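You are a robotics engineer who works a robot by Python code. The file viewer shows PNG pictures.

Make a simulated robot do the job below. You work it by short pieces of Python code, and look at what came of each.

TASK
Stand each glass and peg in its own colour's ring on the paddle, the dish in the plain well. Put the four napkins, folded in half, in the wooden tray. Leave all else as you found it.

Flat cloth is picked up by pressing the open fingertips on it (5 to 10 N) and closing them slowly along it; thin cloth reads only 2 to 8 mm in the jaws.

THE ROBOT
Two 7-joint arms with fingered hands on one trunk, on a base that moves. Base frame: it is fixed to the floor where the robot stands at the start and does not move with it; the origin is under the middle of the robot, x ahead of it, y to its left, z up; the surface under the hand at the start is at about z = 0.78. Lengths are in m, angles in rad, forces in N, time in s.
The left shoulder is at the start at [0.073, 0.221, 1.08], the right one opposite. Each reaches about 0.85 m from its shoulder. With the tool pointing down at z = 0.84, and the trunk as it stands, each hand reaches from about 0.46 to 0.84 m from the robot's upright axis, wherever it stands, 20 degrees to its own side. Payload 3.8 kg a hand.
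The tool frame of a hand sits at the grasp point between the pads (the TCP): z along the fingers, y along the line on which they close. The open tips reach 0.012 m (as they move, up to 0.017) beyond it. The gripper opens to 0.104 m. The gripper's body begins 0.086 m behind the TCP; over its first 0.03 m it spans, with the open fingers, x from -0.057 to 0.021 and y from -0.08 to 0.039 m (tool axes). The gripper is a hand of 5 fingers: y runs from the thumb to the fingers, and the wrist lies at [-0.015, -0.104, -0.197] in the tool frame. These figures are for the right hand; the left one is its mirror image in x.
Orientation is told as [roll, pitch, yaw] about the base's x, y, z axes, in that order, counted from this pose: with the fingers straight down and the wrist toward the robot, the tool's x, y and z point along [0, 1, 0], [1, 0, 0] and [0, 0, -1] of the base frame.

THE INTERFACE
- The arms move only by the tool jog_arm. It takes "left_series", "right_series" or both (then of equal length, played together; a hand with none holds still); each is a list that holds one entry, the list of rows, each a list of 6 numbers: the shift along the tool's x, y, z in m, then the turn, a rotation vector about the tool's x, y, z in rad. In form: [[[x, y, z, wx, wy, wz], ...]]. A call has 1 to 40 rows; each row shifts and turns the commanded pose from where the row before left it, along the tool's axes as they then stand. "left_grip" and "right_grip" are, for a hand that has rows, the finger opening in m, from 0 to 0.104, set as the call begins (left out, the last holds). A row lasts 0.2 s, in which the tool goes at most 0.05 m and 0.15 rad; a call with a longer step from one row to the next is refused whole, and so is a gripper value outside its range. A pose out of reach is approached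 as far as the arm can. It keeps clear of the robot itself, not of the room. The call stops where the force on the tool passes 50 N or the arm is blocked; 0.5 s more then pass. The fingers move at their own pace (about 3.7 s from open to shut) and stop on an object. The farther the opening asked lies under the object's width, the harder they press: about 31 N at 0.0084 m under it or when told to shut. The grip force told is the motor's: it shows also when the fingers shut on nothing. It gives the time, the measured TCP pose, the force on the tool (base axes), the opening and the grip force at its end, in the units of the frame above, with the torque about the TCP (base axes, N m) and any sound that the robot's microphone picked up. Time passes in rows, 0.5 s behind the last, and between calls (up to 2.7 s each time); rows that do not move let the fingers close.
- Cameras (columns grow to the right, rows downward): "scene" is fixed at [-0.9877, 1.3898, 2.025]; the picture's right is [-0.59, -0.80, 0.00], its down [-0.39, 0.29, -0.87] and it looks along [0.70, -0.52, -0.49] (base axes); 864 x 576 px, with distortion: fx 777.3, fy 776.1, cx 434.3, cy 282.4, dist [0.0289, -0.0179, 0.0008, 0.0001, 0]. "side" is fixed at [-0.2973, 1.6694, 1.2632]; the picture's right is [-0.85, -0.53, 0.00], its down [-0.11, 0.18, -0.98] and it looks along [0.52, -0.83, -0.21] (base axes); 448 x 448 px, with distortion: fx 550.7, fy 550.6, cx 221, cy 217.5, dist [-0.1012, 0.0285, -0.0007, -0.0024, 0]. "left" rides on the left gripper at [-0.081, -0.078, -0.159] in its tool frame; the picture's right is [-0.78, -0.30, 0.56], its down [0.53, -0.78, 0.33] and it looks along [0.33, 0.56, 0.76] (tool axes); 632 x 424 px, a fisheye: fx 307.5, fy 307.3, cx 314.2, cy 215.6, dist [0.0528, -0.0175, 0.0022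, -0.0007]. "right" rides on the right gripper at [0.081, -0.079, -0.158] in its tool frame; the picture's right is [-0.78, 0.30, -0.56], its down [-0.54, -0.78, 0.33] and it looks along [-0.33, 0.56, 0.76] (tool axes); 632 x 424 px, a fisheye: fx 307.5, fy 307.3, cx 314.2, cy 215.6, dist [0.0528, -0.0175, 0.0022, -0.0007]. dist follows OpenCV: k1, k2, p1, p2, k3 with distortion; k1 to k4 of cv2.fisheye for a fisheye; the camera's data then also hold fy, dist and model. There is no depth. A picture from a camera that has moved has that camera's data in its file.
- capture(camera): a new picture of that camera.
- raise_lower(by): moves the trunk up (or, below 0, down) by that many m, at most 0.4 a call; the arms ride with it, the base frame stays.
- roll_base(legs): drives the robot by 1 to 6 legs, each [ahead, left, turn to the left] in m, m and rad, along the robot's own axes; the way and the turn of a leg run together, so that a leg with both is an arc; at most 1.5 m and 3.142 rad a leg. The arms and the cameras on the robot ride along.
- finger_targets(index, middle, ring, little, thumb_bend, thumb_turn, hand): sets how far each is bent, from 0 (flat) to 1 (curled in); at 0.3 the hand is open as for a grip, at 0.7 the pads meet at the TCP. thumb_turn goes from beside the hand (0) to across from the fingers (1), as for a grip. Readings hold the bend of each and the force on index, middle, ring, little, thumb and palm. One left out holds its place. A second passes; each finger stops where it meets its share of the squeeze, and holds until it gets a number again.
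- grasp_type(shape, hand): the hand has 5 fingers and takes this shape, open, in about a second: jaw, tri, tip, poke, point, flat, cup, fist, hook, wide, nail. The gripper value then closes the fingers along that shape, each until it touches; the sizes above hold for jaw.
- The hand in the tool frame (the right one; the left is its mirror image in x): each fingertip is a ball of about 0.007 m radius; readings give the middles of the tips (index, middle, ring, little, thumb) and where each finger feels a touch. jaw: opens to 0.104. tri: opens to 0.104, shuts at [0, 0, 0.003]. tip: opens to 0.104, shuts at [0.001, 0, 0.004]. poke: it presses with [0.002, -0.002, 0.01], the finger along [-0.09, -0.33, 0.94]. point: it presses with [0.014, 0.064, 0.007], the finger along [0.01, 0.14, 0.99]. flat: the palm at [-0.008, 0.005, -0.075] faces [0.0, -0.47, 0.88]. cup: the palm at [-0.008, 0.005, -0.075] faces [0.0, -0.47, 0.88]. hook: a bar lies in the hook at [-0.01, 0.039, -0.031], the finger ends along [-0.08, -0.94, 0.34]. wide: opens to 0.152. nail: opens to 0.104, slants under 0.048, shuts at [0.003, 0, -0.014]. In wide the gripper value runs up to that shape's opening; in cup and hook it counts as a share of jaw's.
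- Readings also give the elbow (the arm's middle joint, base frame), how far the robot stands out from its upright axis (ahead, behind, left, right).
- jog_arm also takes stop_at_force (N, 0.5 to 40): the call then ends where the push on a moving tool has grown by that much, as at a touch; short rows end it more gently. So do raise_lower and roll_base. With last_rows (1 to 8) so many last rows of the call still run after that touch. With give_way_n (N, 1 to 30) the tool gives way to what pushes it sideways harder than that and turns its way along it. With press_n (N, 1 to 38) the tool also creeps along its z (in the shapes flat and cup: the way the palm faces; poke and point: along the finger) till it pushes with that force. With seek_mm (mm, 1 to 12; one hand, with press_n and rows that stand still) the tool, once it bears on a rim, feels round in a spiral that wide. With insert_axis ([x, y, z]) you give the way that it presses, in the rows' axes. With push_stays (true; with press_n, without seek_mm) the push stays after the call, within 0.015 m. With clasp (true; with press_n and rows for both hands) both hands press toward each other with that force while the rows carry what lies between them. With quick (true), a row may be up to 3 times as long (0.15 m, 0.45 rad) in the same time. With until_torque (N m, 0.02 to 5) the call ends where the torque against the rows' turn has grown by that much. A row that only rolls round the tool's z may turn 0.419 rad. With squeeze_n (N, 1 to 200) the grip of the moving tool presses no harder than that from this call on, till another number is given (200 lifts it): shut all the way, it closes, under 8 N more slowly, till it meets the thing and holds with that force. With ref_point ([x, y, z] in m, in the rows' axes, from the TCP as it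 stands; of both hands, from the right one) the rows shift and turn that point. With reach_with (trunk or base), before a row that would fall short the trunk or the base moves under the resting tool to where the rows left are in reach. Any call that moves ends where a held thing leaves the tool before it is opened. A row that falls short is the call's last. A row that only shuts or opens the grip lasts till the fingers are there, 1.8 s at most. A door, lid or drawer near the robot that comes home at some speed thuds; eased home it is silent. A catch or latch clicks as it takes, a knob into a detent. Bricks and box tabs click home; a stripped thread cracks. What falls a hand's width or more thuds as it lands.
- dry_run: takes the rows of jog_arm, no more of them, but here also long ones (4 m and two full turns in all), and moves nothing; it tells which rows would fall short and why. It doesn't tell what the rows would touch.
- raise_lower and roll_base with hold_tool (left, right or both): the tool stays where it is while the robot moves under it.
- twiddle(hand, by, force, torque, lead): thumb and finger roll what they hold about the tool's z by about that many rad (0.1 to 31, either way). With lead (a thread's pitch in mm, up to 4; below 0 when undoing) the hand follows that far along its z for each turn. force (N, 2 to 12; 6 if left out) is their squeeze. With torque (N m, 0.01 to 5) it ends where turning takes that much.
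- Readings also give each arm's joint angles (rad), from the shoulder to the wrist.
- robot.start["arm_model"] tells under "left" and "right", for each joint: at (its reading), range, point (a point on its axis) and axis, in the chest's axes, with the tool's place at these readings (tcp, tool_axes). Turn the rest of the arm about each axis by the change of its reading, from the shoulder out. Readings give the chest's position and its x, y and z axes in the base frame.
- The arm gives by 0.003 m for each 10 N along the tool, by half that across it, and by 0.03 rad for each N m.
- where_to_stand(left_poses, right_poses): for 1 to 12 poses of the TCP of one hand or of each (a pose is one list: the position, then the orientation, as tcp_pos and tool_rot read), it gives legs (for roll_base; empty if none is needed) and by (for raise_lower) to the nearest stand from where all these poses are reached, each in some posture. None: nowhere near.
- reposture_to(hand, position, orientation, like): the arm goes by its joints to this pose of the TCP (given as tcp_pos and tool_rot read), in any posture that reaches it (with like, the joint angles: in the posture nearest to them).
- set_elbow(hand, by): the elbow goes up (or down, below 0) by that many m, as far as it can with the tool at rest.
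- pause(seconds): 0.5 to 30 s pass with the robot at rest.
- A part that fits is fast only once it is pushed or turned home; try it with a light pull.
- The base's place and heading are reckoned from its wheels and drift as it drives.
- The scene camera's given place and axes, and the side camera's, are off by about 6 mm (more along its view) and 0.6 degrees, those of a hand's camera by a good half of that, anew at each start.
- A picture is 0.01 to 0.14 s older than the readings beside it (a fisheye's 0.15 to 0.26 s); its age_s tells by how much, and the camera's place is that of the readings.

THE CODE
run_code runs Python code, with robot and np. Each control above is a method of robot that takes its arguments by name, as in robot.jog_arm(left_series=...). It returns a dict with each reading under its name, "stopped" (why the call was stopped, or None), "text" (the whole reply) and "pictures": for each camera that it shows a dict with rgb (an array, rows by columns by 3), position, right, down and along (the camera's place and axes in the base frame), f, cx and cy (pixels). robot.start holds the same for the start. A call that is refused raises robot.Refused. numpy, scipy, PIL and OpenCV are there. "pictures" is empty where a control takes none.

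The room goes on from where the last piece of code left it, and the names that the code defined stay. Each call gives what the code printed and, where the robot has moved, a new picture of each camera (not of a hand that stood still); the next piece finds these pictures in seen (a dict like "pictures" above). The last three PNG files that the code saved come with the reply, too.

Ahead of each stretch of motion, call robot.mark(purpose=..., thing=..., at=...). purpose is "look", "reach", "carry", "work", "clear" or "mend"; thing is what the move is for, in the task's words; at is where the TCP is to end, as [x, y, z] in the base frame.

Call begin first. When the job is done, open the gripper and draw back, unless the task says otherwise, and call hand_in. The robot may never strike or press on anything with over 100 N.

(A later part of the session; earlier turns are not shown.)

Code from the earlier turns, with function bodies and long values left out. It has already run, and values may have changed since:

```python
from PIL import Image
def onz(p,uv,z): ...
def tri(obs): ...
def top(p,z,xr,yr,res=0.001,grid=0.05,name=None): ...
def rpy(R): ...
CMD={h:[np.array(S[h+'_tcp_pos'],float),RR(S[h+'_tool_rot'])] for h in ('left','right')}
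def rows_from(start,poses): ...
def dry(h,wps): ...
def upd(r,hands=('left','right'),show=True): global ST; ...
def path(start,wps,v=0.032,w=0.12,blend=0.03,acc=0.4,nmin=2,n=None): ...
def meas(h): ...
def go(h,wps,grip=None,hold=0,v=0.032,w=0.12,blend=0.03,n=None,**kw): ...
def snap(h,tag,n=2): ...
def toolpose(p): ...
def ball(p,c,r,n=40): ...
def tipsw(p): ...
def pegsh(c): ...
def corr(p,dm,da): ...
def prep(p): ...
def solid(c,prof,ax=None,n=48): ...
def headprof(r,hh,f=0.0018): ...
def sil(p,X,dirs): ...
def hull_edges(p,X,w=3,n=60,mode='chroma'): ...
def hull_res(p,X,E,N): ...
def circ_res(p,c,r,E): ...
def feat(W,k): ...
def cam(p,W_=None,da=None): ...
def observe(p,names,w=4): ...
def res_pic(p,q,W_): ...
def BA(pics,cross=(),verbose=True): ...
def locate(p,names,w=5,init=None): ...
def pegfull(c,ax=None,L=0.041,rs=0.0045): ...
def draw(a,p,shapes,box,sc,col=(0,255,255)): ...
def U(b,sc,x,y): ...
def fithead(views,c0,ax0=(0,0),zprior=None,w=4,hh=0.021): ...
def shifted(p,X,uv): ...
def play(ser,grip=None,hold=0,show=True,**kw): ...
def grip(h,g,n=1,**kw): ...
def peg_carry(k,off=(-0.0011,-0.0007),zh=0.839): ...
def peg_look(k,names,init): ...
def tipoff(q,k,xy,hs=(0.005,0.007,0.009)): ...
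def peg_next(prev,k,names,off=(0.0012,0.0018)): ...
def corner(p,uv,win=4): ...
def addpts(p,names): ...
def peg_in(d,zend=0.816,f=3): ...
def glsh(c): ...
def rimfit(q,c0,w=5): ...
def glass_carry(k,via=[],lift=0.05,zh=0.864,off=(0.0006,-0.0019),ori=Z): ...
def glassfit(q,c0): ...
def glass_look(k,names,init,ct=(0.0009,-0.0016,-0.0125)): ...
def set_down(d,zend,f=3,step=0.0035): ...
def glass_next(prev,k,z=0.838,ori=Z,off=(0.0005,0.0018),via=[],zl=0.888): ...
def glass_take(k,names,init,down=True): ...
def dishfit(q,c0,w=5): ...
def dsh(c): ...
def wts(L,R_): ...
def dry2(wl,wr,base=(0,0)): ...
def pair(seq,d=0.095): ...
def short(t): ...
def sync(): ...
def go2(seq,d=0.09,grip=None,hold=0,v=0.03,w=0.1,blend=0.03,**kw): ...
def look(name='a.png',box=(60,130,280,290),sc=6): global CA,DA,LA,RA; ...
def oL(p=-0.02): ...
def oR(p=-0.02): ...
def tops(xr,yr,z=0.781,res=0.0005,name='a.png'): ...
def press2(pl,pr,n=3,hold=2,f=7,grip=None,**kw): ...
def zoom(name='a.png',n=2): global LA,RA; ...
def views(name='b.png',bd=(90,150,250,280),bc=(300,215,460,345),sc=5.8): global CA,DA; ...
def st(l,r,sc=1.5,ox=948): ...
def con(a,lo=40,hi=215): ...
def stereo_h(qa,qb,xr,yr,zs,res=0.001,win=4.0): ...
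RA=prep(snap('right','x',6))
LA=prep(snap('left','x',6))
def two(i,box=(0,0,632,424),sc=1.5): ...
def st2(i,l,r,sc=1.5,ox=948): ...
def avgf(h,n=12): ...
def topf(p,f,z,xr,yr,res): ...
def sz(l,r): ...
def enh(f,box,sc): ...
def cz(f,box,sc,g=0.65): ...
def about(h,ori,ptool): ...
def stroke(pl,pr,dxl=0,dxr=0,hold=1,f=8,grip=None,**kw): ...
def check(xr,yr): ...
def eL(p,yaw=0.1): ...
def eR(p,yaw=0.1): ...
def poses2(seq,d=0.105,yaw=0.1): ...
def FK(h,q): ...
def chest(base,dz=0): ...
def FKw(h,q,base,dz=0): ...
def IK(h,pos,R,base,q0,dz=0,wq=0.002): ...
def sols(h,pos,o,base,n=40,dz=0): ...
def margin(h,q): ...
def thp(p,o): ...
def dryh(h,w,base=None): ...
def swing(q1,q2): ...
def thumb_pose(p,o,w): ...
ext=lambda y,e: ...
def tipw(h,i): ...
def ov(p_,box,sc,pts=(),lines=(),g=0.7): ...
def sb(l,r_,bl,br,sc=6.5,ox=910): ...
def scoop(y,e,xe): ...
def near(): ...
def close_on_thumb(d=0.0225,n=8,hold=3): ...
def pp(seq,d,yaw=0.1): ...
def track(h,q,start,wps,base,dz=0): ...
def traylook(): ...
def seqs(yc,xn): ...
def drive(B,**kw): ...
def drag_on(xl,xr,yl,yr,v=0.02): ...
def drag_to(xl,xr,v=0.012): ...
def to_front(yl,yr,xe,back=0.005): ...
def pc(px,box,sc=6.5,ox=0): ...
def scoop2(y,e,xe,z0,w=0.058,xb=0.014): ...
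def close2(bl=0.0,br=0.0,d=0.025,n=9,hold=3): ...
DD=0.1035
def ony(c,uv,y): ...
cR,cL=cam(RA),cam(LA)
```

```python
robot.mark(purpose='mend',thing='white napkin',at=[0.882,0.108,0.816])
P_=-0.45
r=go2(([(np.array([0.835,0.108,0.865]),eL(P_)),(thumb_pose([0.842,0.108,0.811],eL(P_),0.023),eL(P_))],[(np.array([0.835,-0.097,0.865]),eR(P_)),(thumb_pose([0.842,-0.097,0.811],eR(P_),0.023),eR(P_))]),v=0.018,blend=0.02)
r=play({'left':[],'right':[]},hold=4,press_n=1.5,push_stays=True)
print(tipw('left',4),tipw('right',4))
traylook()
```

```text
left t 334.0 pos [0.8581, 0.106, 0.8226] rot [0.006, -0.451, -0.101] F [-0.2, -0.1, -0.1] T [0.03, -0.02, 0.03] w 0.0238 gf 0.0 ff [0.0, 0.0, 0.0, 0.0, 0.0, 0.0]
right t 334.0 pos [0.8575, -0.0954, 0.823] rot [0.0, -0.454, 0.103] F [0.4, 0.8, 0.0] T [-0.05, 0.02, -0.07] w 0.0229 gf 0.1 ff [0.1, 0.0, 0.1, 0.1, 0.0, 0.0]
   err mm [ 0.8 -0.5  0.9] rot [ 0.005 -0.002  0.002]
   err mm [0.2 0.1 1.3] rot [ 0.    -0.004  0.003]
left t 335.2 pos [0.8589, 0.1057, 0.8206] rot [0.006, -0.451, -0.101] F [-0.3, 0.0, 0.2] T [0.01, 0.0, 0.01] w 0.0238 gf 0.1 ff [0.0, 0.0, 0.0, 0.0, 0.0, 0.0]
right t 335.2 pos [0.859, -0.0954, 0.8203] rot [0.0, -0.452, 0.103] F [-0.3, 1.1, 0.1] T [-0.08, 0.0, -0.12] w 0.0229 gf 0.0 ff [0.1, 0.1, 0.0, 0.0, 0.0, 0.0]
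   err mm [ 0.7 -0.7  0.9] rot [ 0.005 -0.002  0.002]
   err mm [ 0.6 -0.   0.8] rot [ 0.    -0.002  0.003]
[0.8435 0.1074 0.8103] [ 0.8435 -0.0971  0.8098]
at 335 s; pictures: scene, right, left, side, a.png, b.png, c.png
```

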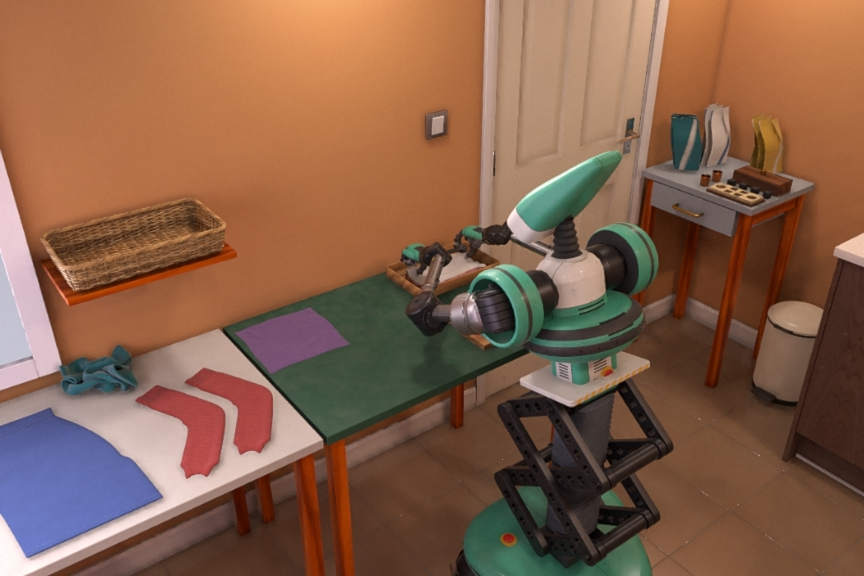

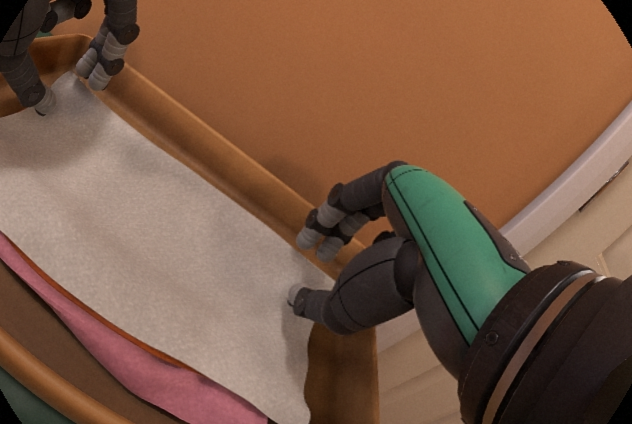

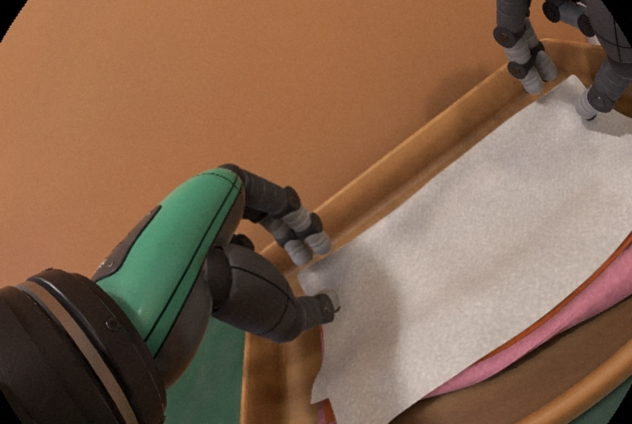

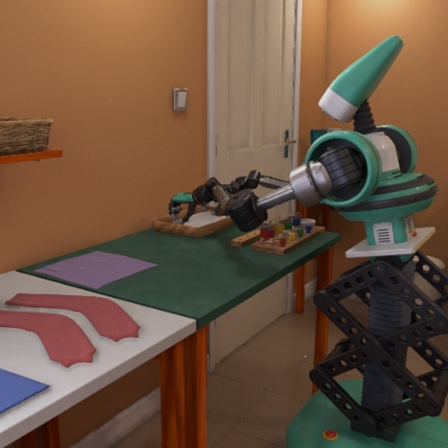

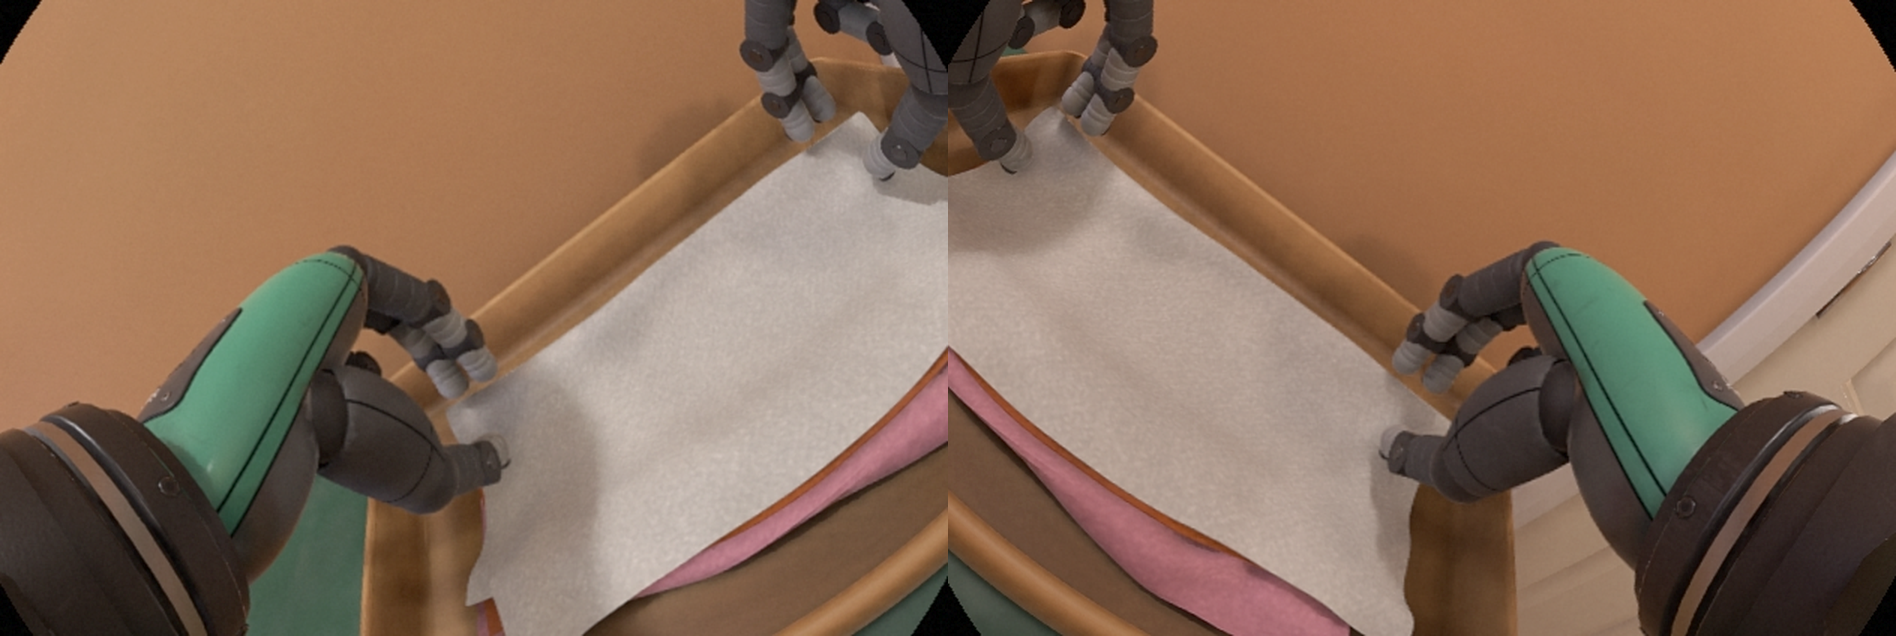

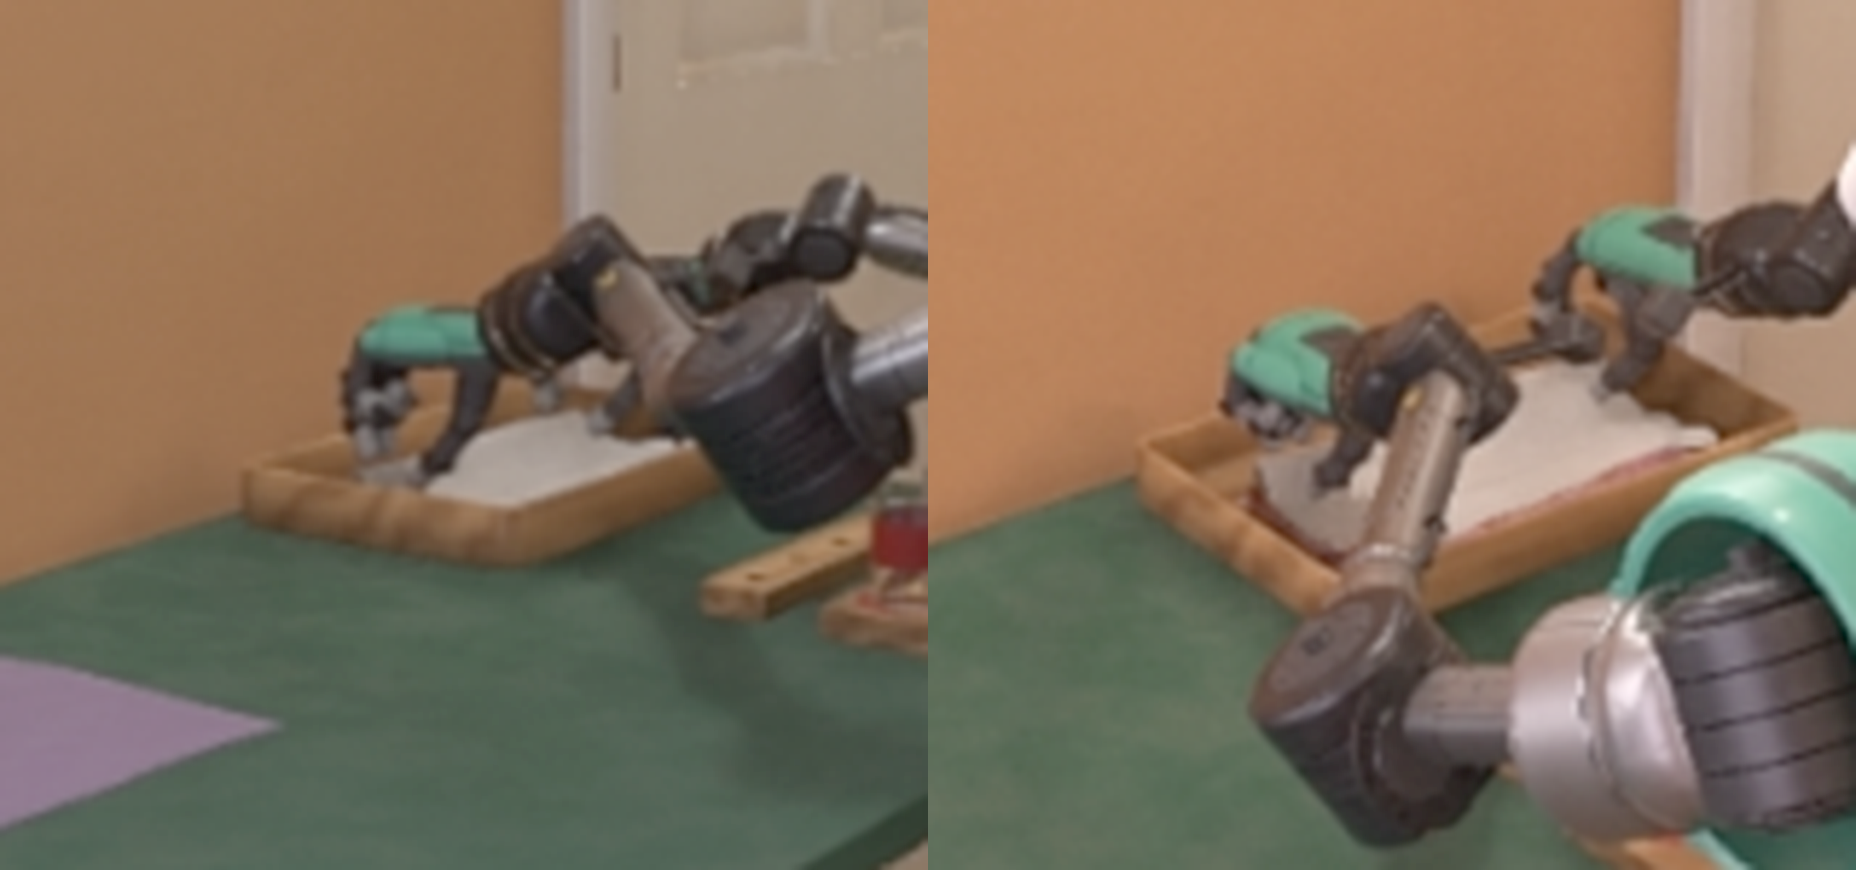

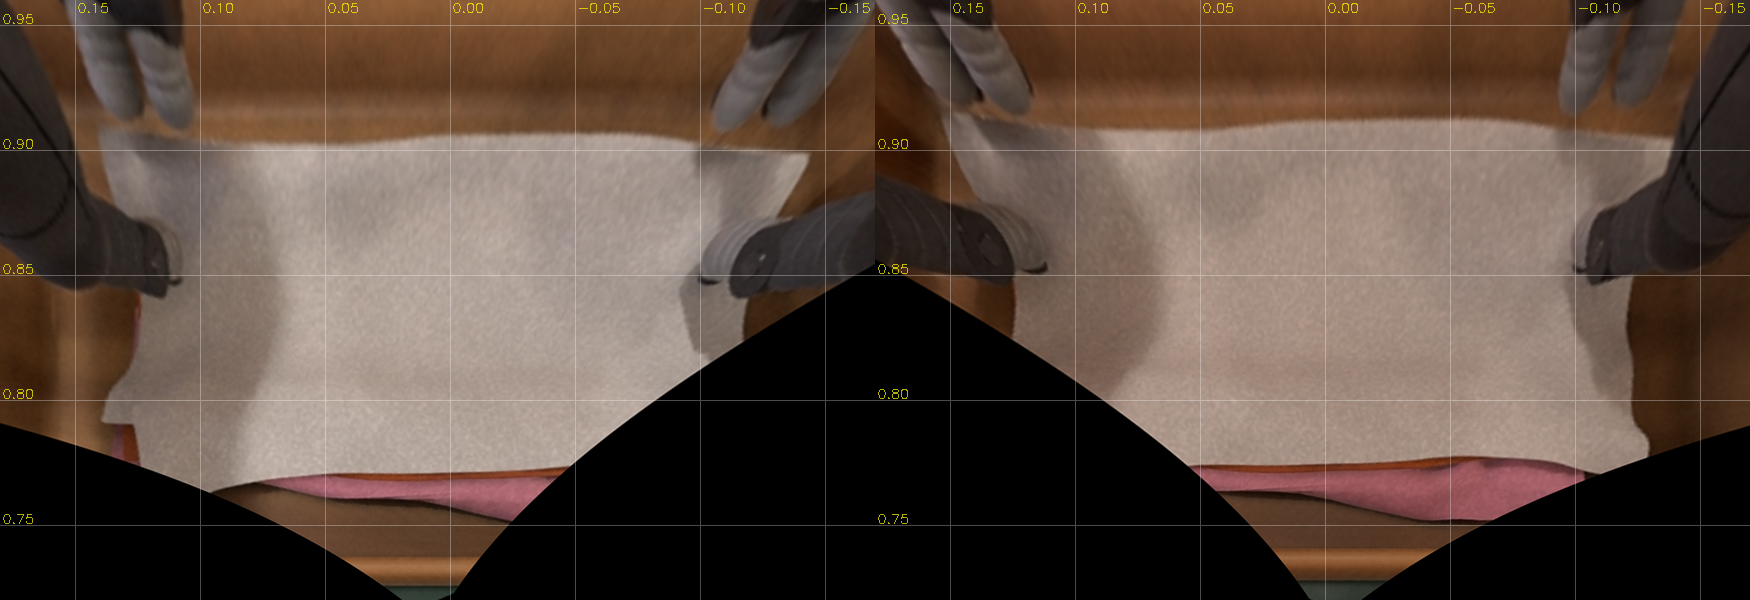

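```python
zs=np.arange(0.780,0.826,0.001)
xr,yr=(0.77,0.91),(-0.14,0.15)
Z,Cc=stereo_h(cam(LA),cam(RA),xr,yr,zs,res=0.001,win=6.0)
for x in (0.89,0.88,0.87,0.86,0.85,0.84,0.83,0.82,0.81,0.80,0.79):
    i=int(round((xr[1]-x)/0.001))
    print('%.2f'%x,' '.join('%3d(%1d)'%(Z[i,int(round((yr[1]-y)/0.001))]*1000,min(9,Cc[i,int(round((yr[1]-y)/0.001))]*10)) for y in np.arange(0.12,-0.121,-0.02)))
print('thumb nails',st((503,464),(1008,170)),st((886,177),(1385,455)),tipw('left',4),tipw('right',4))
```

```text
0.89 782(5) 824(3) 791(4) 824(4) 821(4) 820(2) 821(1) 825(2) 819(0) 787(2) 820(3) 784(3) 823(3)
0.88 822(7) 824(5) 824(4) 780(3) 825(4) 825(1) 825(0) 825(1) 780(1) 789(1) 823(5) 790(4) 802(4)
0.87 806(6) 808(2) 791(4) 783(4) 799(4) 800(1) 780(0) 794(1) 796(2) 801(0) 825(2) 794(4) 806(4)
0.86 809(6) 813(3) 783(5) 787(6) 805(3) 803(2) 808(1) 801(1) 796(2) 813(0) 800(5) 815(2) 810(2)
0.85 812(6) 815(5) 785(5) 789(7) 796(2) 805(2) 809(1) 805(2) 812(1) 817(1) 805(3) 780(7) 813(2)
0.84 816(4) 816(7) 786(6) 791(7) 795(2) 825(2) 823(0) 789(0) 819(0) 818(2) 787(4) 781(7) 785(4)
0.83 791(3) 816(5) 790(6) 792(7) 797(2) 789(2) 780(1) 817(1) 821(1) 821(2) 789(3) 825(3) 786(2)
0.82 794(1) 816(2) 796(2) 794(6) 780(3) 789(2) 816(1) 819(1) 780(0) 788(2) 819(1) 786(2) 802(0)
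0.81 812(2) 822(1) 822(1) 798(4) 809(4) 793(2) 792(1) 791(2) 790(2) 821(2) 821(2) 824(1) 808(2)
0.80 818(1) 780(1) 781(0) 803(2) 813(4) 801(2) 794(1) 821(2) 792(2) 824(2) 823(2) 825(1) 814(1)
0.79 822(0) 788(1) 825(1) 810(2) 803(1) 819(2) 814(1) 820(3) 798(3) 825(3) 813(0) 790(0) 819(0)
thumb nails (array([0.8457, 0.1091, 0.7965]), [array([-1. , -1.7]), array([-1.3,  1.5])]) (array([ 0.8466, -0.0995,  0.7961]), [array([-1.6, -2.2]), array([-1.5,  2.1])]) [0.8435 0.1074 0.8103] [ 0.8435 -0.0971  0.8098]
at 335 s; pictures: none, as the robot has not moved
```

```python
sync()
ser={h:[(CMD[h][0]+np.array([0,0,-0.002*(i+1)]),CMD[h][1]) for i in range(7)] for h in ('left','right')}
r=play(ser,stop_at_force=1.0)
print(tipw('left',4),tipw('right',4),r.get('left_touch'),r.get('right_touch'))
look();tops((0.72,0.96),(-0.17,0.18),0.797,0.0004,'c.png');L0,R0=LA,RA
```

```text
STOPPED: stopped in row 7 (right hand): the force on the tool changed by as much as was asked; the commanded pose now lies on the row's line, as far along as the tool got
left t 337.1 pos [0.8591, 0.1059, 0.8107] rot [0.006, -0.451, -0.101] F [0.1, 0.1, 0.4] T [0.0, 0.04, 0.0] w 0.0235 gf 0.2 ff [0.0, 0.0, 0.0, 0.1, 0.0, 0.1]
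right t 337.1 pos [0.8586, -0.0954, 0.8106] rot [0.0, -0.452, 0.103] F [0.4, 0.3, 0.5] T [-0.04, 0.07, -0.03] w 0.0229 gf 0.1 ff [0.0, 0.0, 0.0, 0.1, 0.0, 0.1]
   err mm [ 0.2  0.2 -0. ] rot [0. 0. 0.]
   err mm [-0.4  0.  -0. ] rot [0. 0. 0.]
[0.8437 0.1076 0.8004] [ 0.8431 -0.0971  0.8001] None None
at 337 s; pictures: scene, right, left, side, a.png, c.png
```

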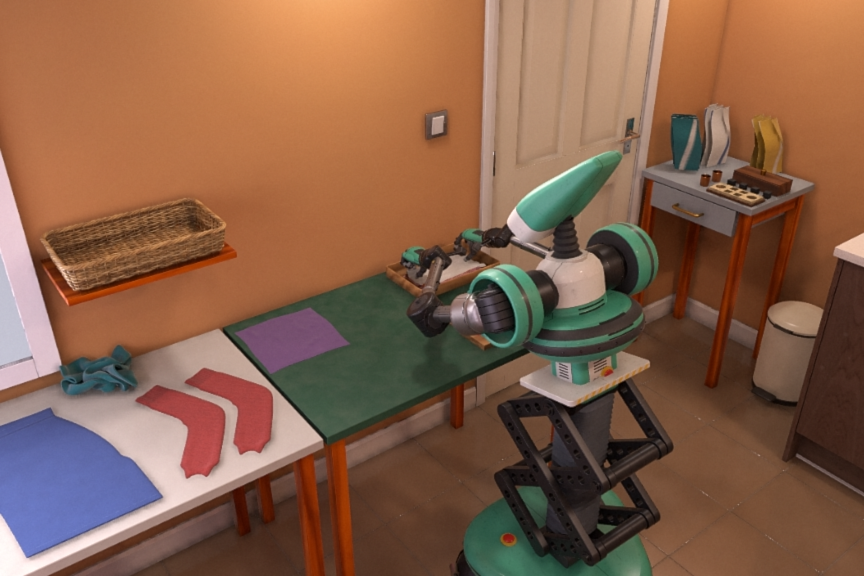

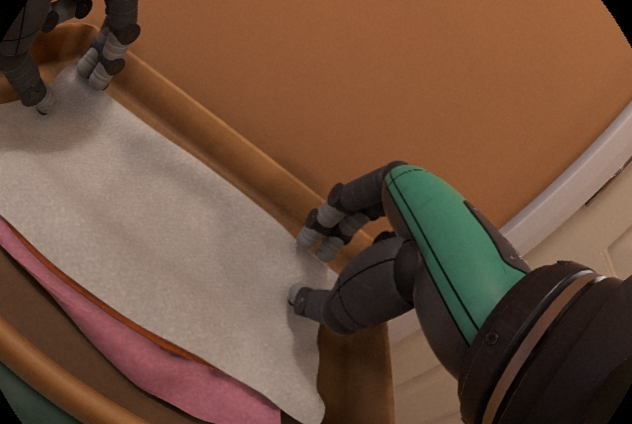

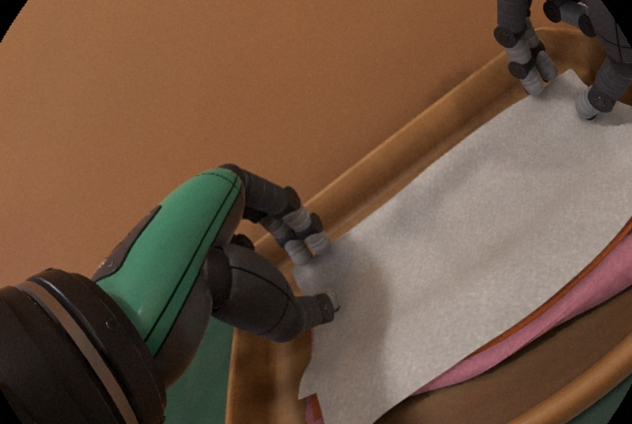

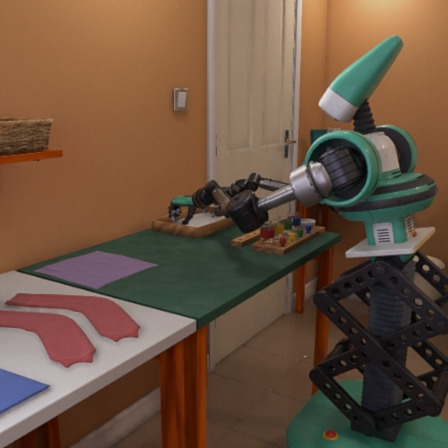

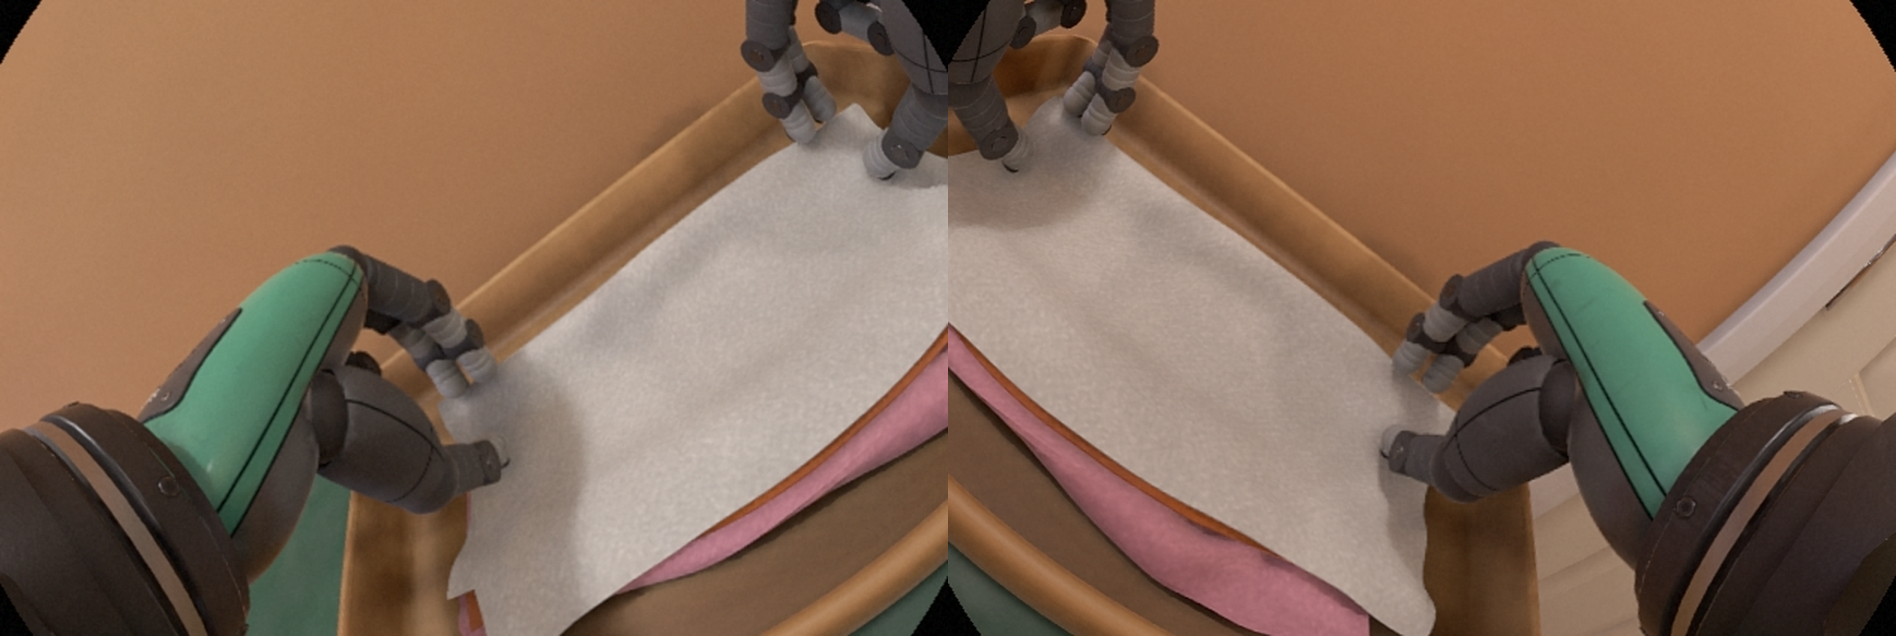

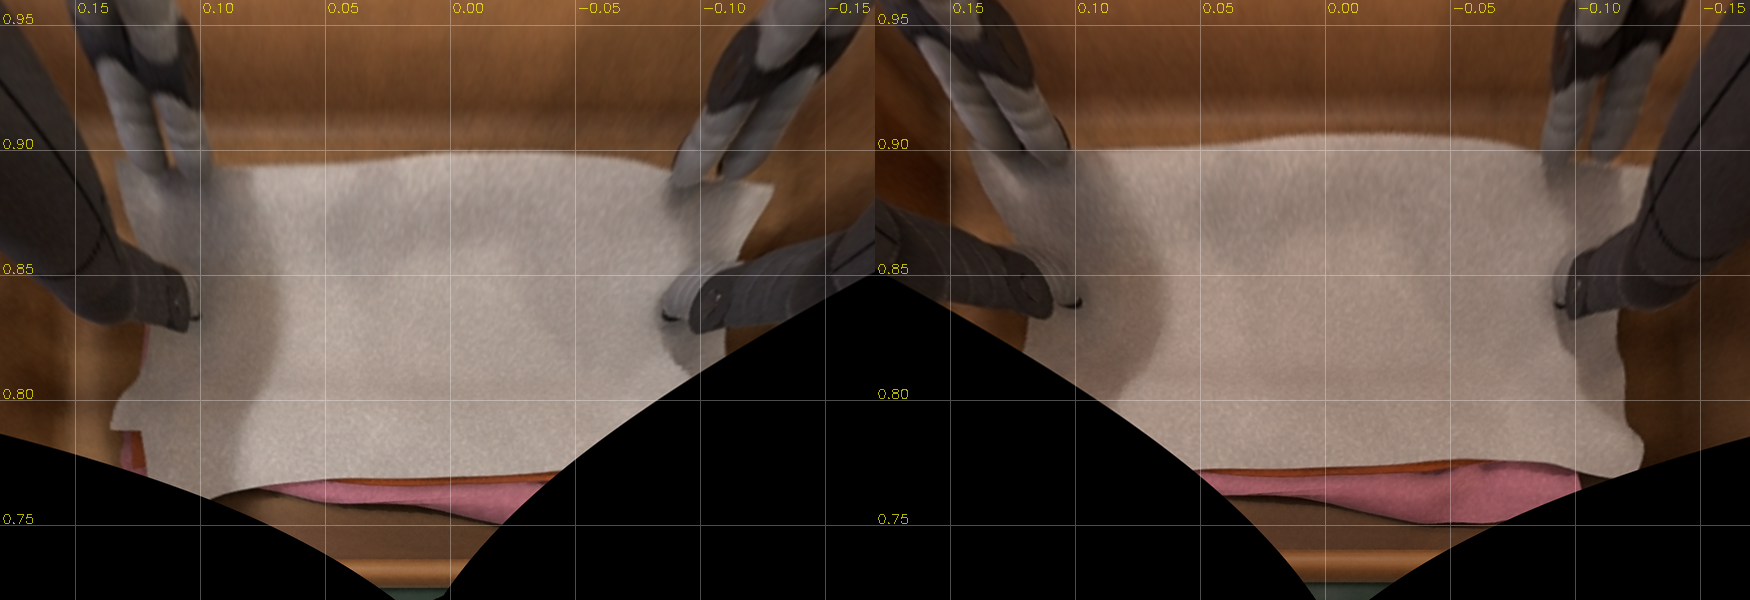

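```python
r=go('left',[(CMD['left'][0]+np.array([0.012,0.001,0]),eL(P_))],v=0.005)
look()
Image.fromarray(np.vstack([np.hstack([top(cam(a),0.797,(0.74,0.93),(-0.15,0.17),0.0004),top(cam(b),0.797,(0.74,0.93),(-0.15,0.17),0.0004)]) for a,b in ((L0,R0),(LA,RA))])).save('c.png')
views('b.png',bd=(140,190,240,250),bc=(380,240,480,300),sc=9)
```

```text
left t 338.4 pos [0.8702, 0.1063, 0.8108] rot [-0.007, -0.452, -0.094] F [-0.3, -0.1, 0.4] T [0.0, 0.02, 0.0] w 0.0235 gf 0.1 ff [0.1, 0.0, 0.1, 0.0, 0.0, 0.0]
   err mm [-0.7 -0.4  0.1] rot [-0.006 -0.001  0.003]
at 338 s; pictures: scene, left, side, a.png, c.png, b.png
```

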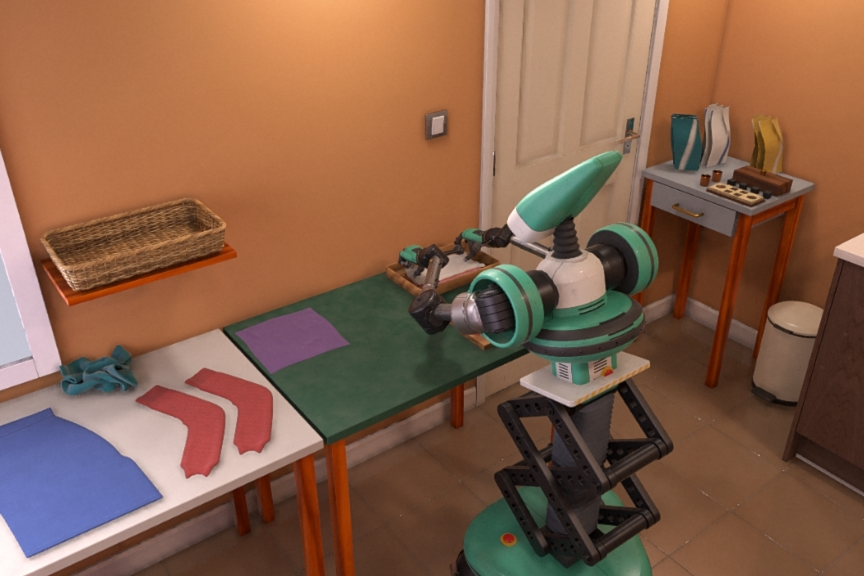

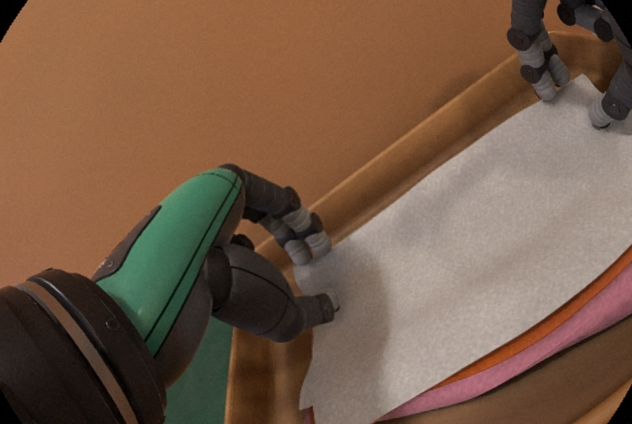

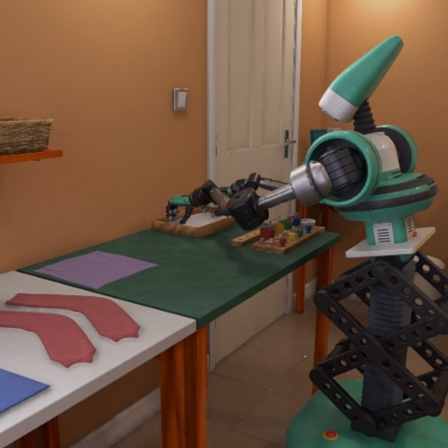

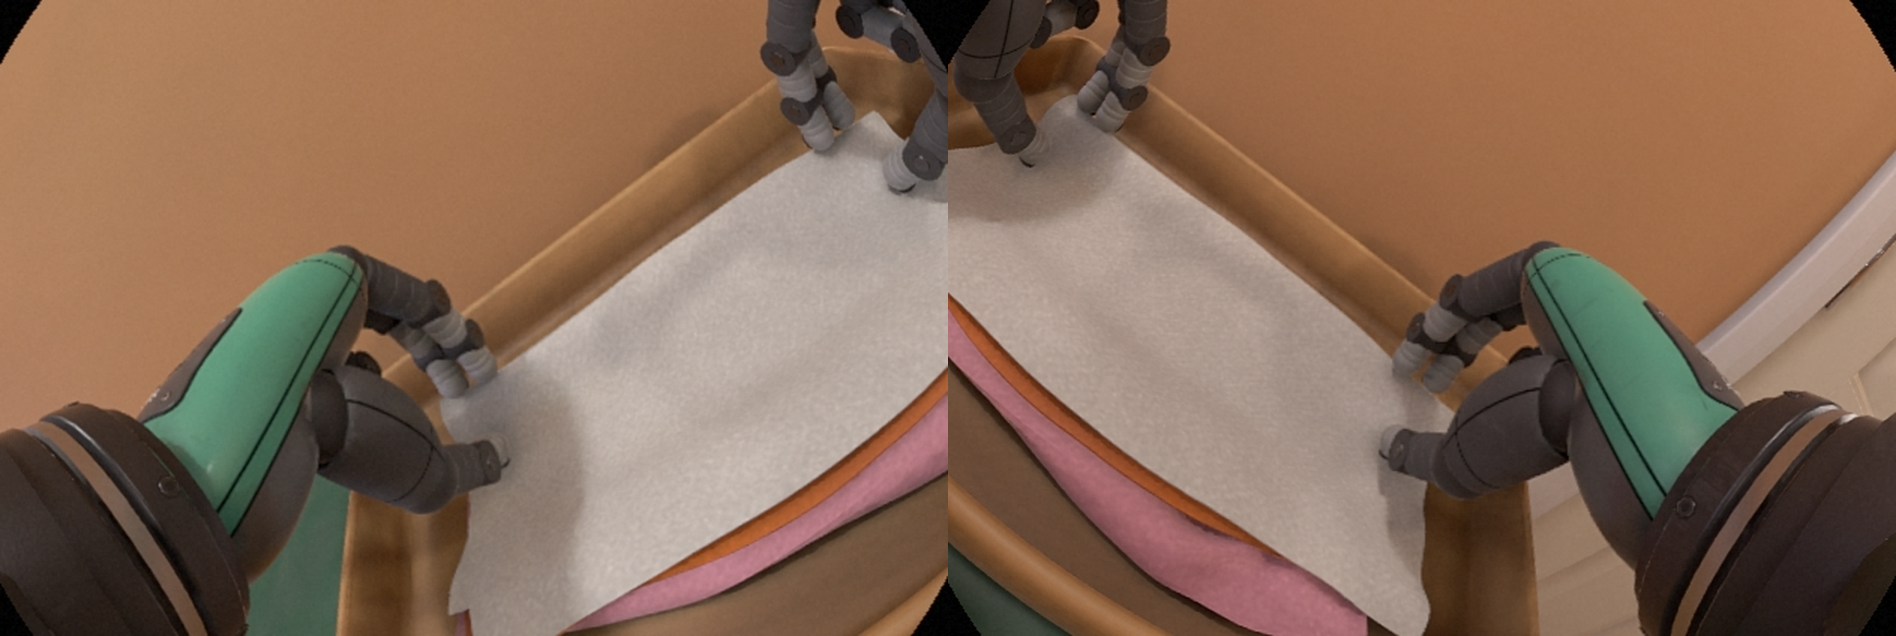

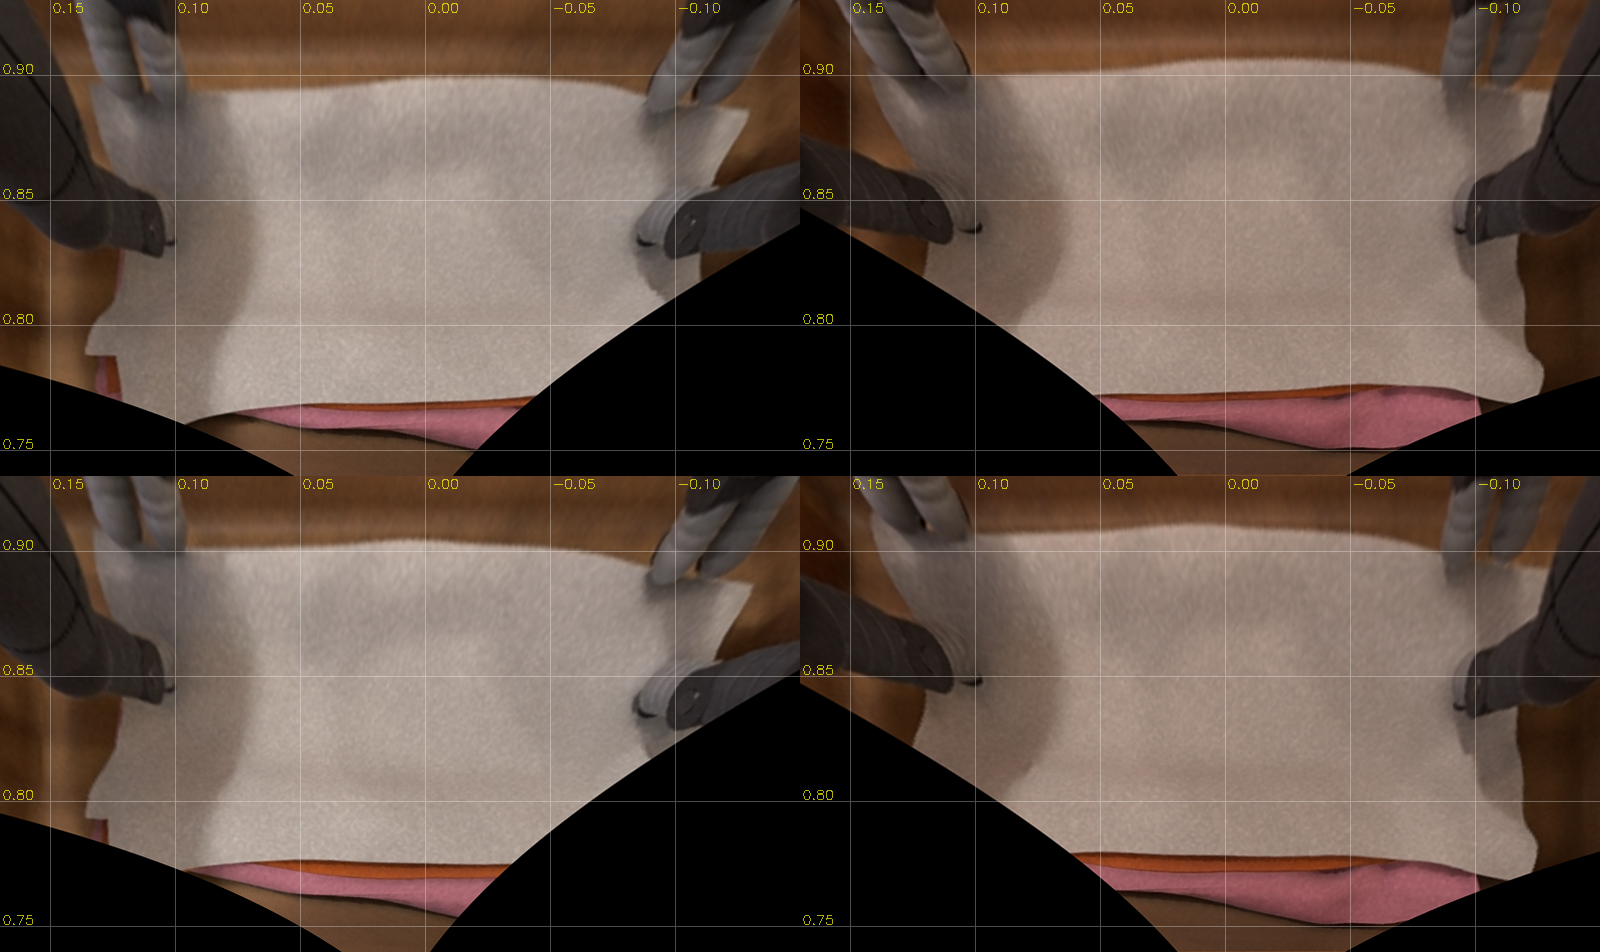

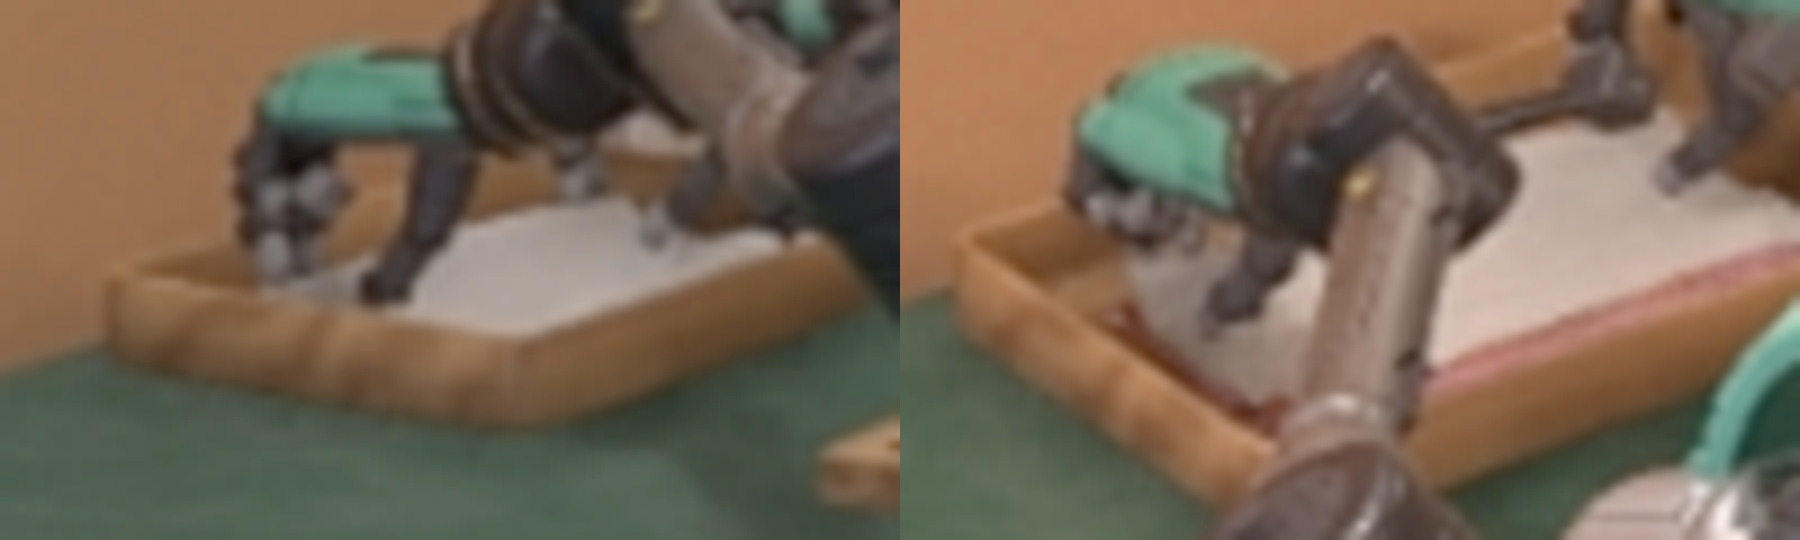

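```python
L0,R0=LA,RA
r=go('left',[(CMD['left'][0]+np.array([0.003,0.0003,0.002]),eL(P_)),(CMD['left'][0]+np.array([0.017,0.002,0.003]),eL(P_))],v=0.005,blend=0)
look()
Image.fromarray(np.vstack([np.hstack([top(cam(a),0.797,(0.74,0.93),(-0.15,0.17),0.0004),top(cam(b),0.797,(0.74,0.93),(-0.15,0.17),0.0004)]) for a,b in ((L0,R0),(LA,RA))])).save('c.png')
views('b.png',bd=(140,190,240,250),bc=(380,240,480,300),sc=9)
```

```text
left t 340.2 pos [0.8879, 0.1092, 0.8138] rot [-0.007, -0.452, -0.094] F [0.1, 0.0, 0.2] T [0.01, 0.03, -0.01] w 0.0235 gf 0.0 ff [0.1, 0.0, 0.0, 0.0, 0.1, 0.0]
   err mm [0.  0.5 0.1] rot [-0.006 -0.001  0.003]
at 340 s; pictures: scene, left, side, a.png, c.png, b.png
```

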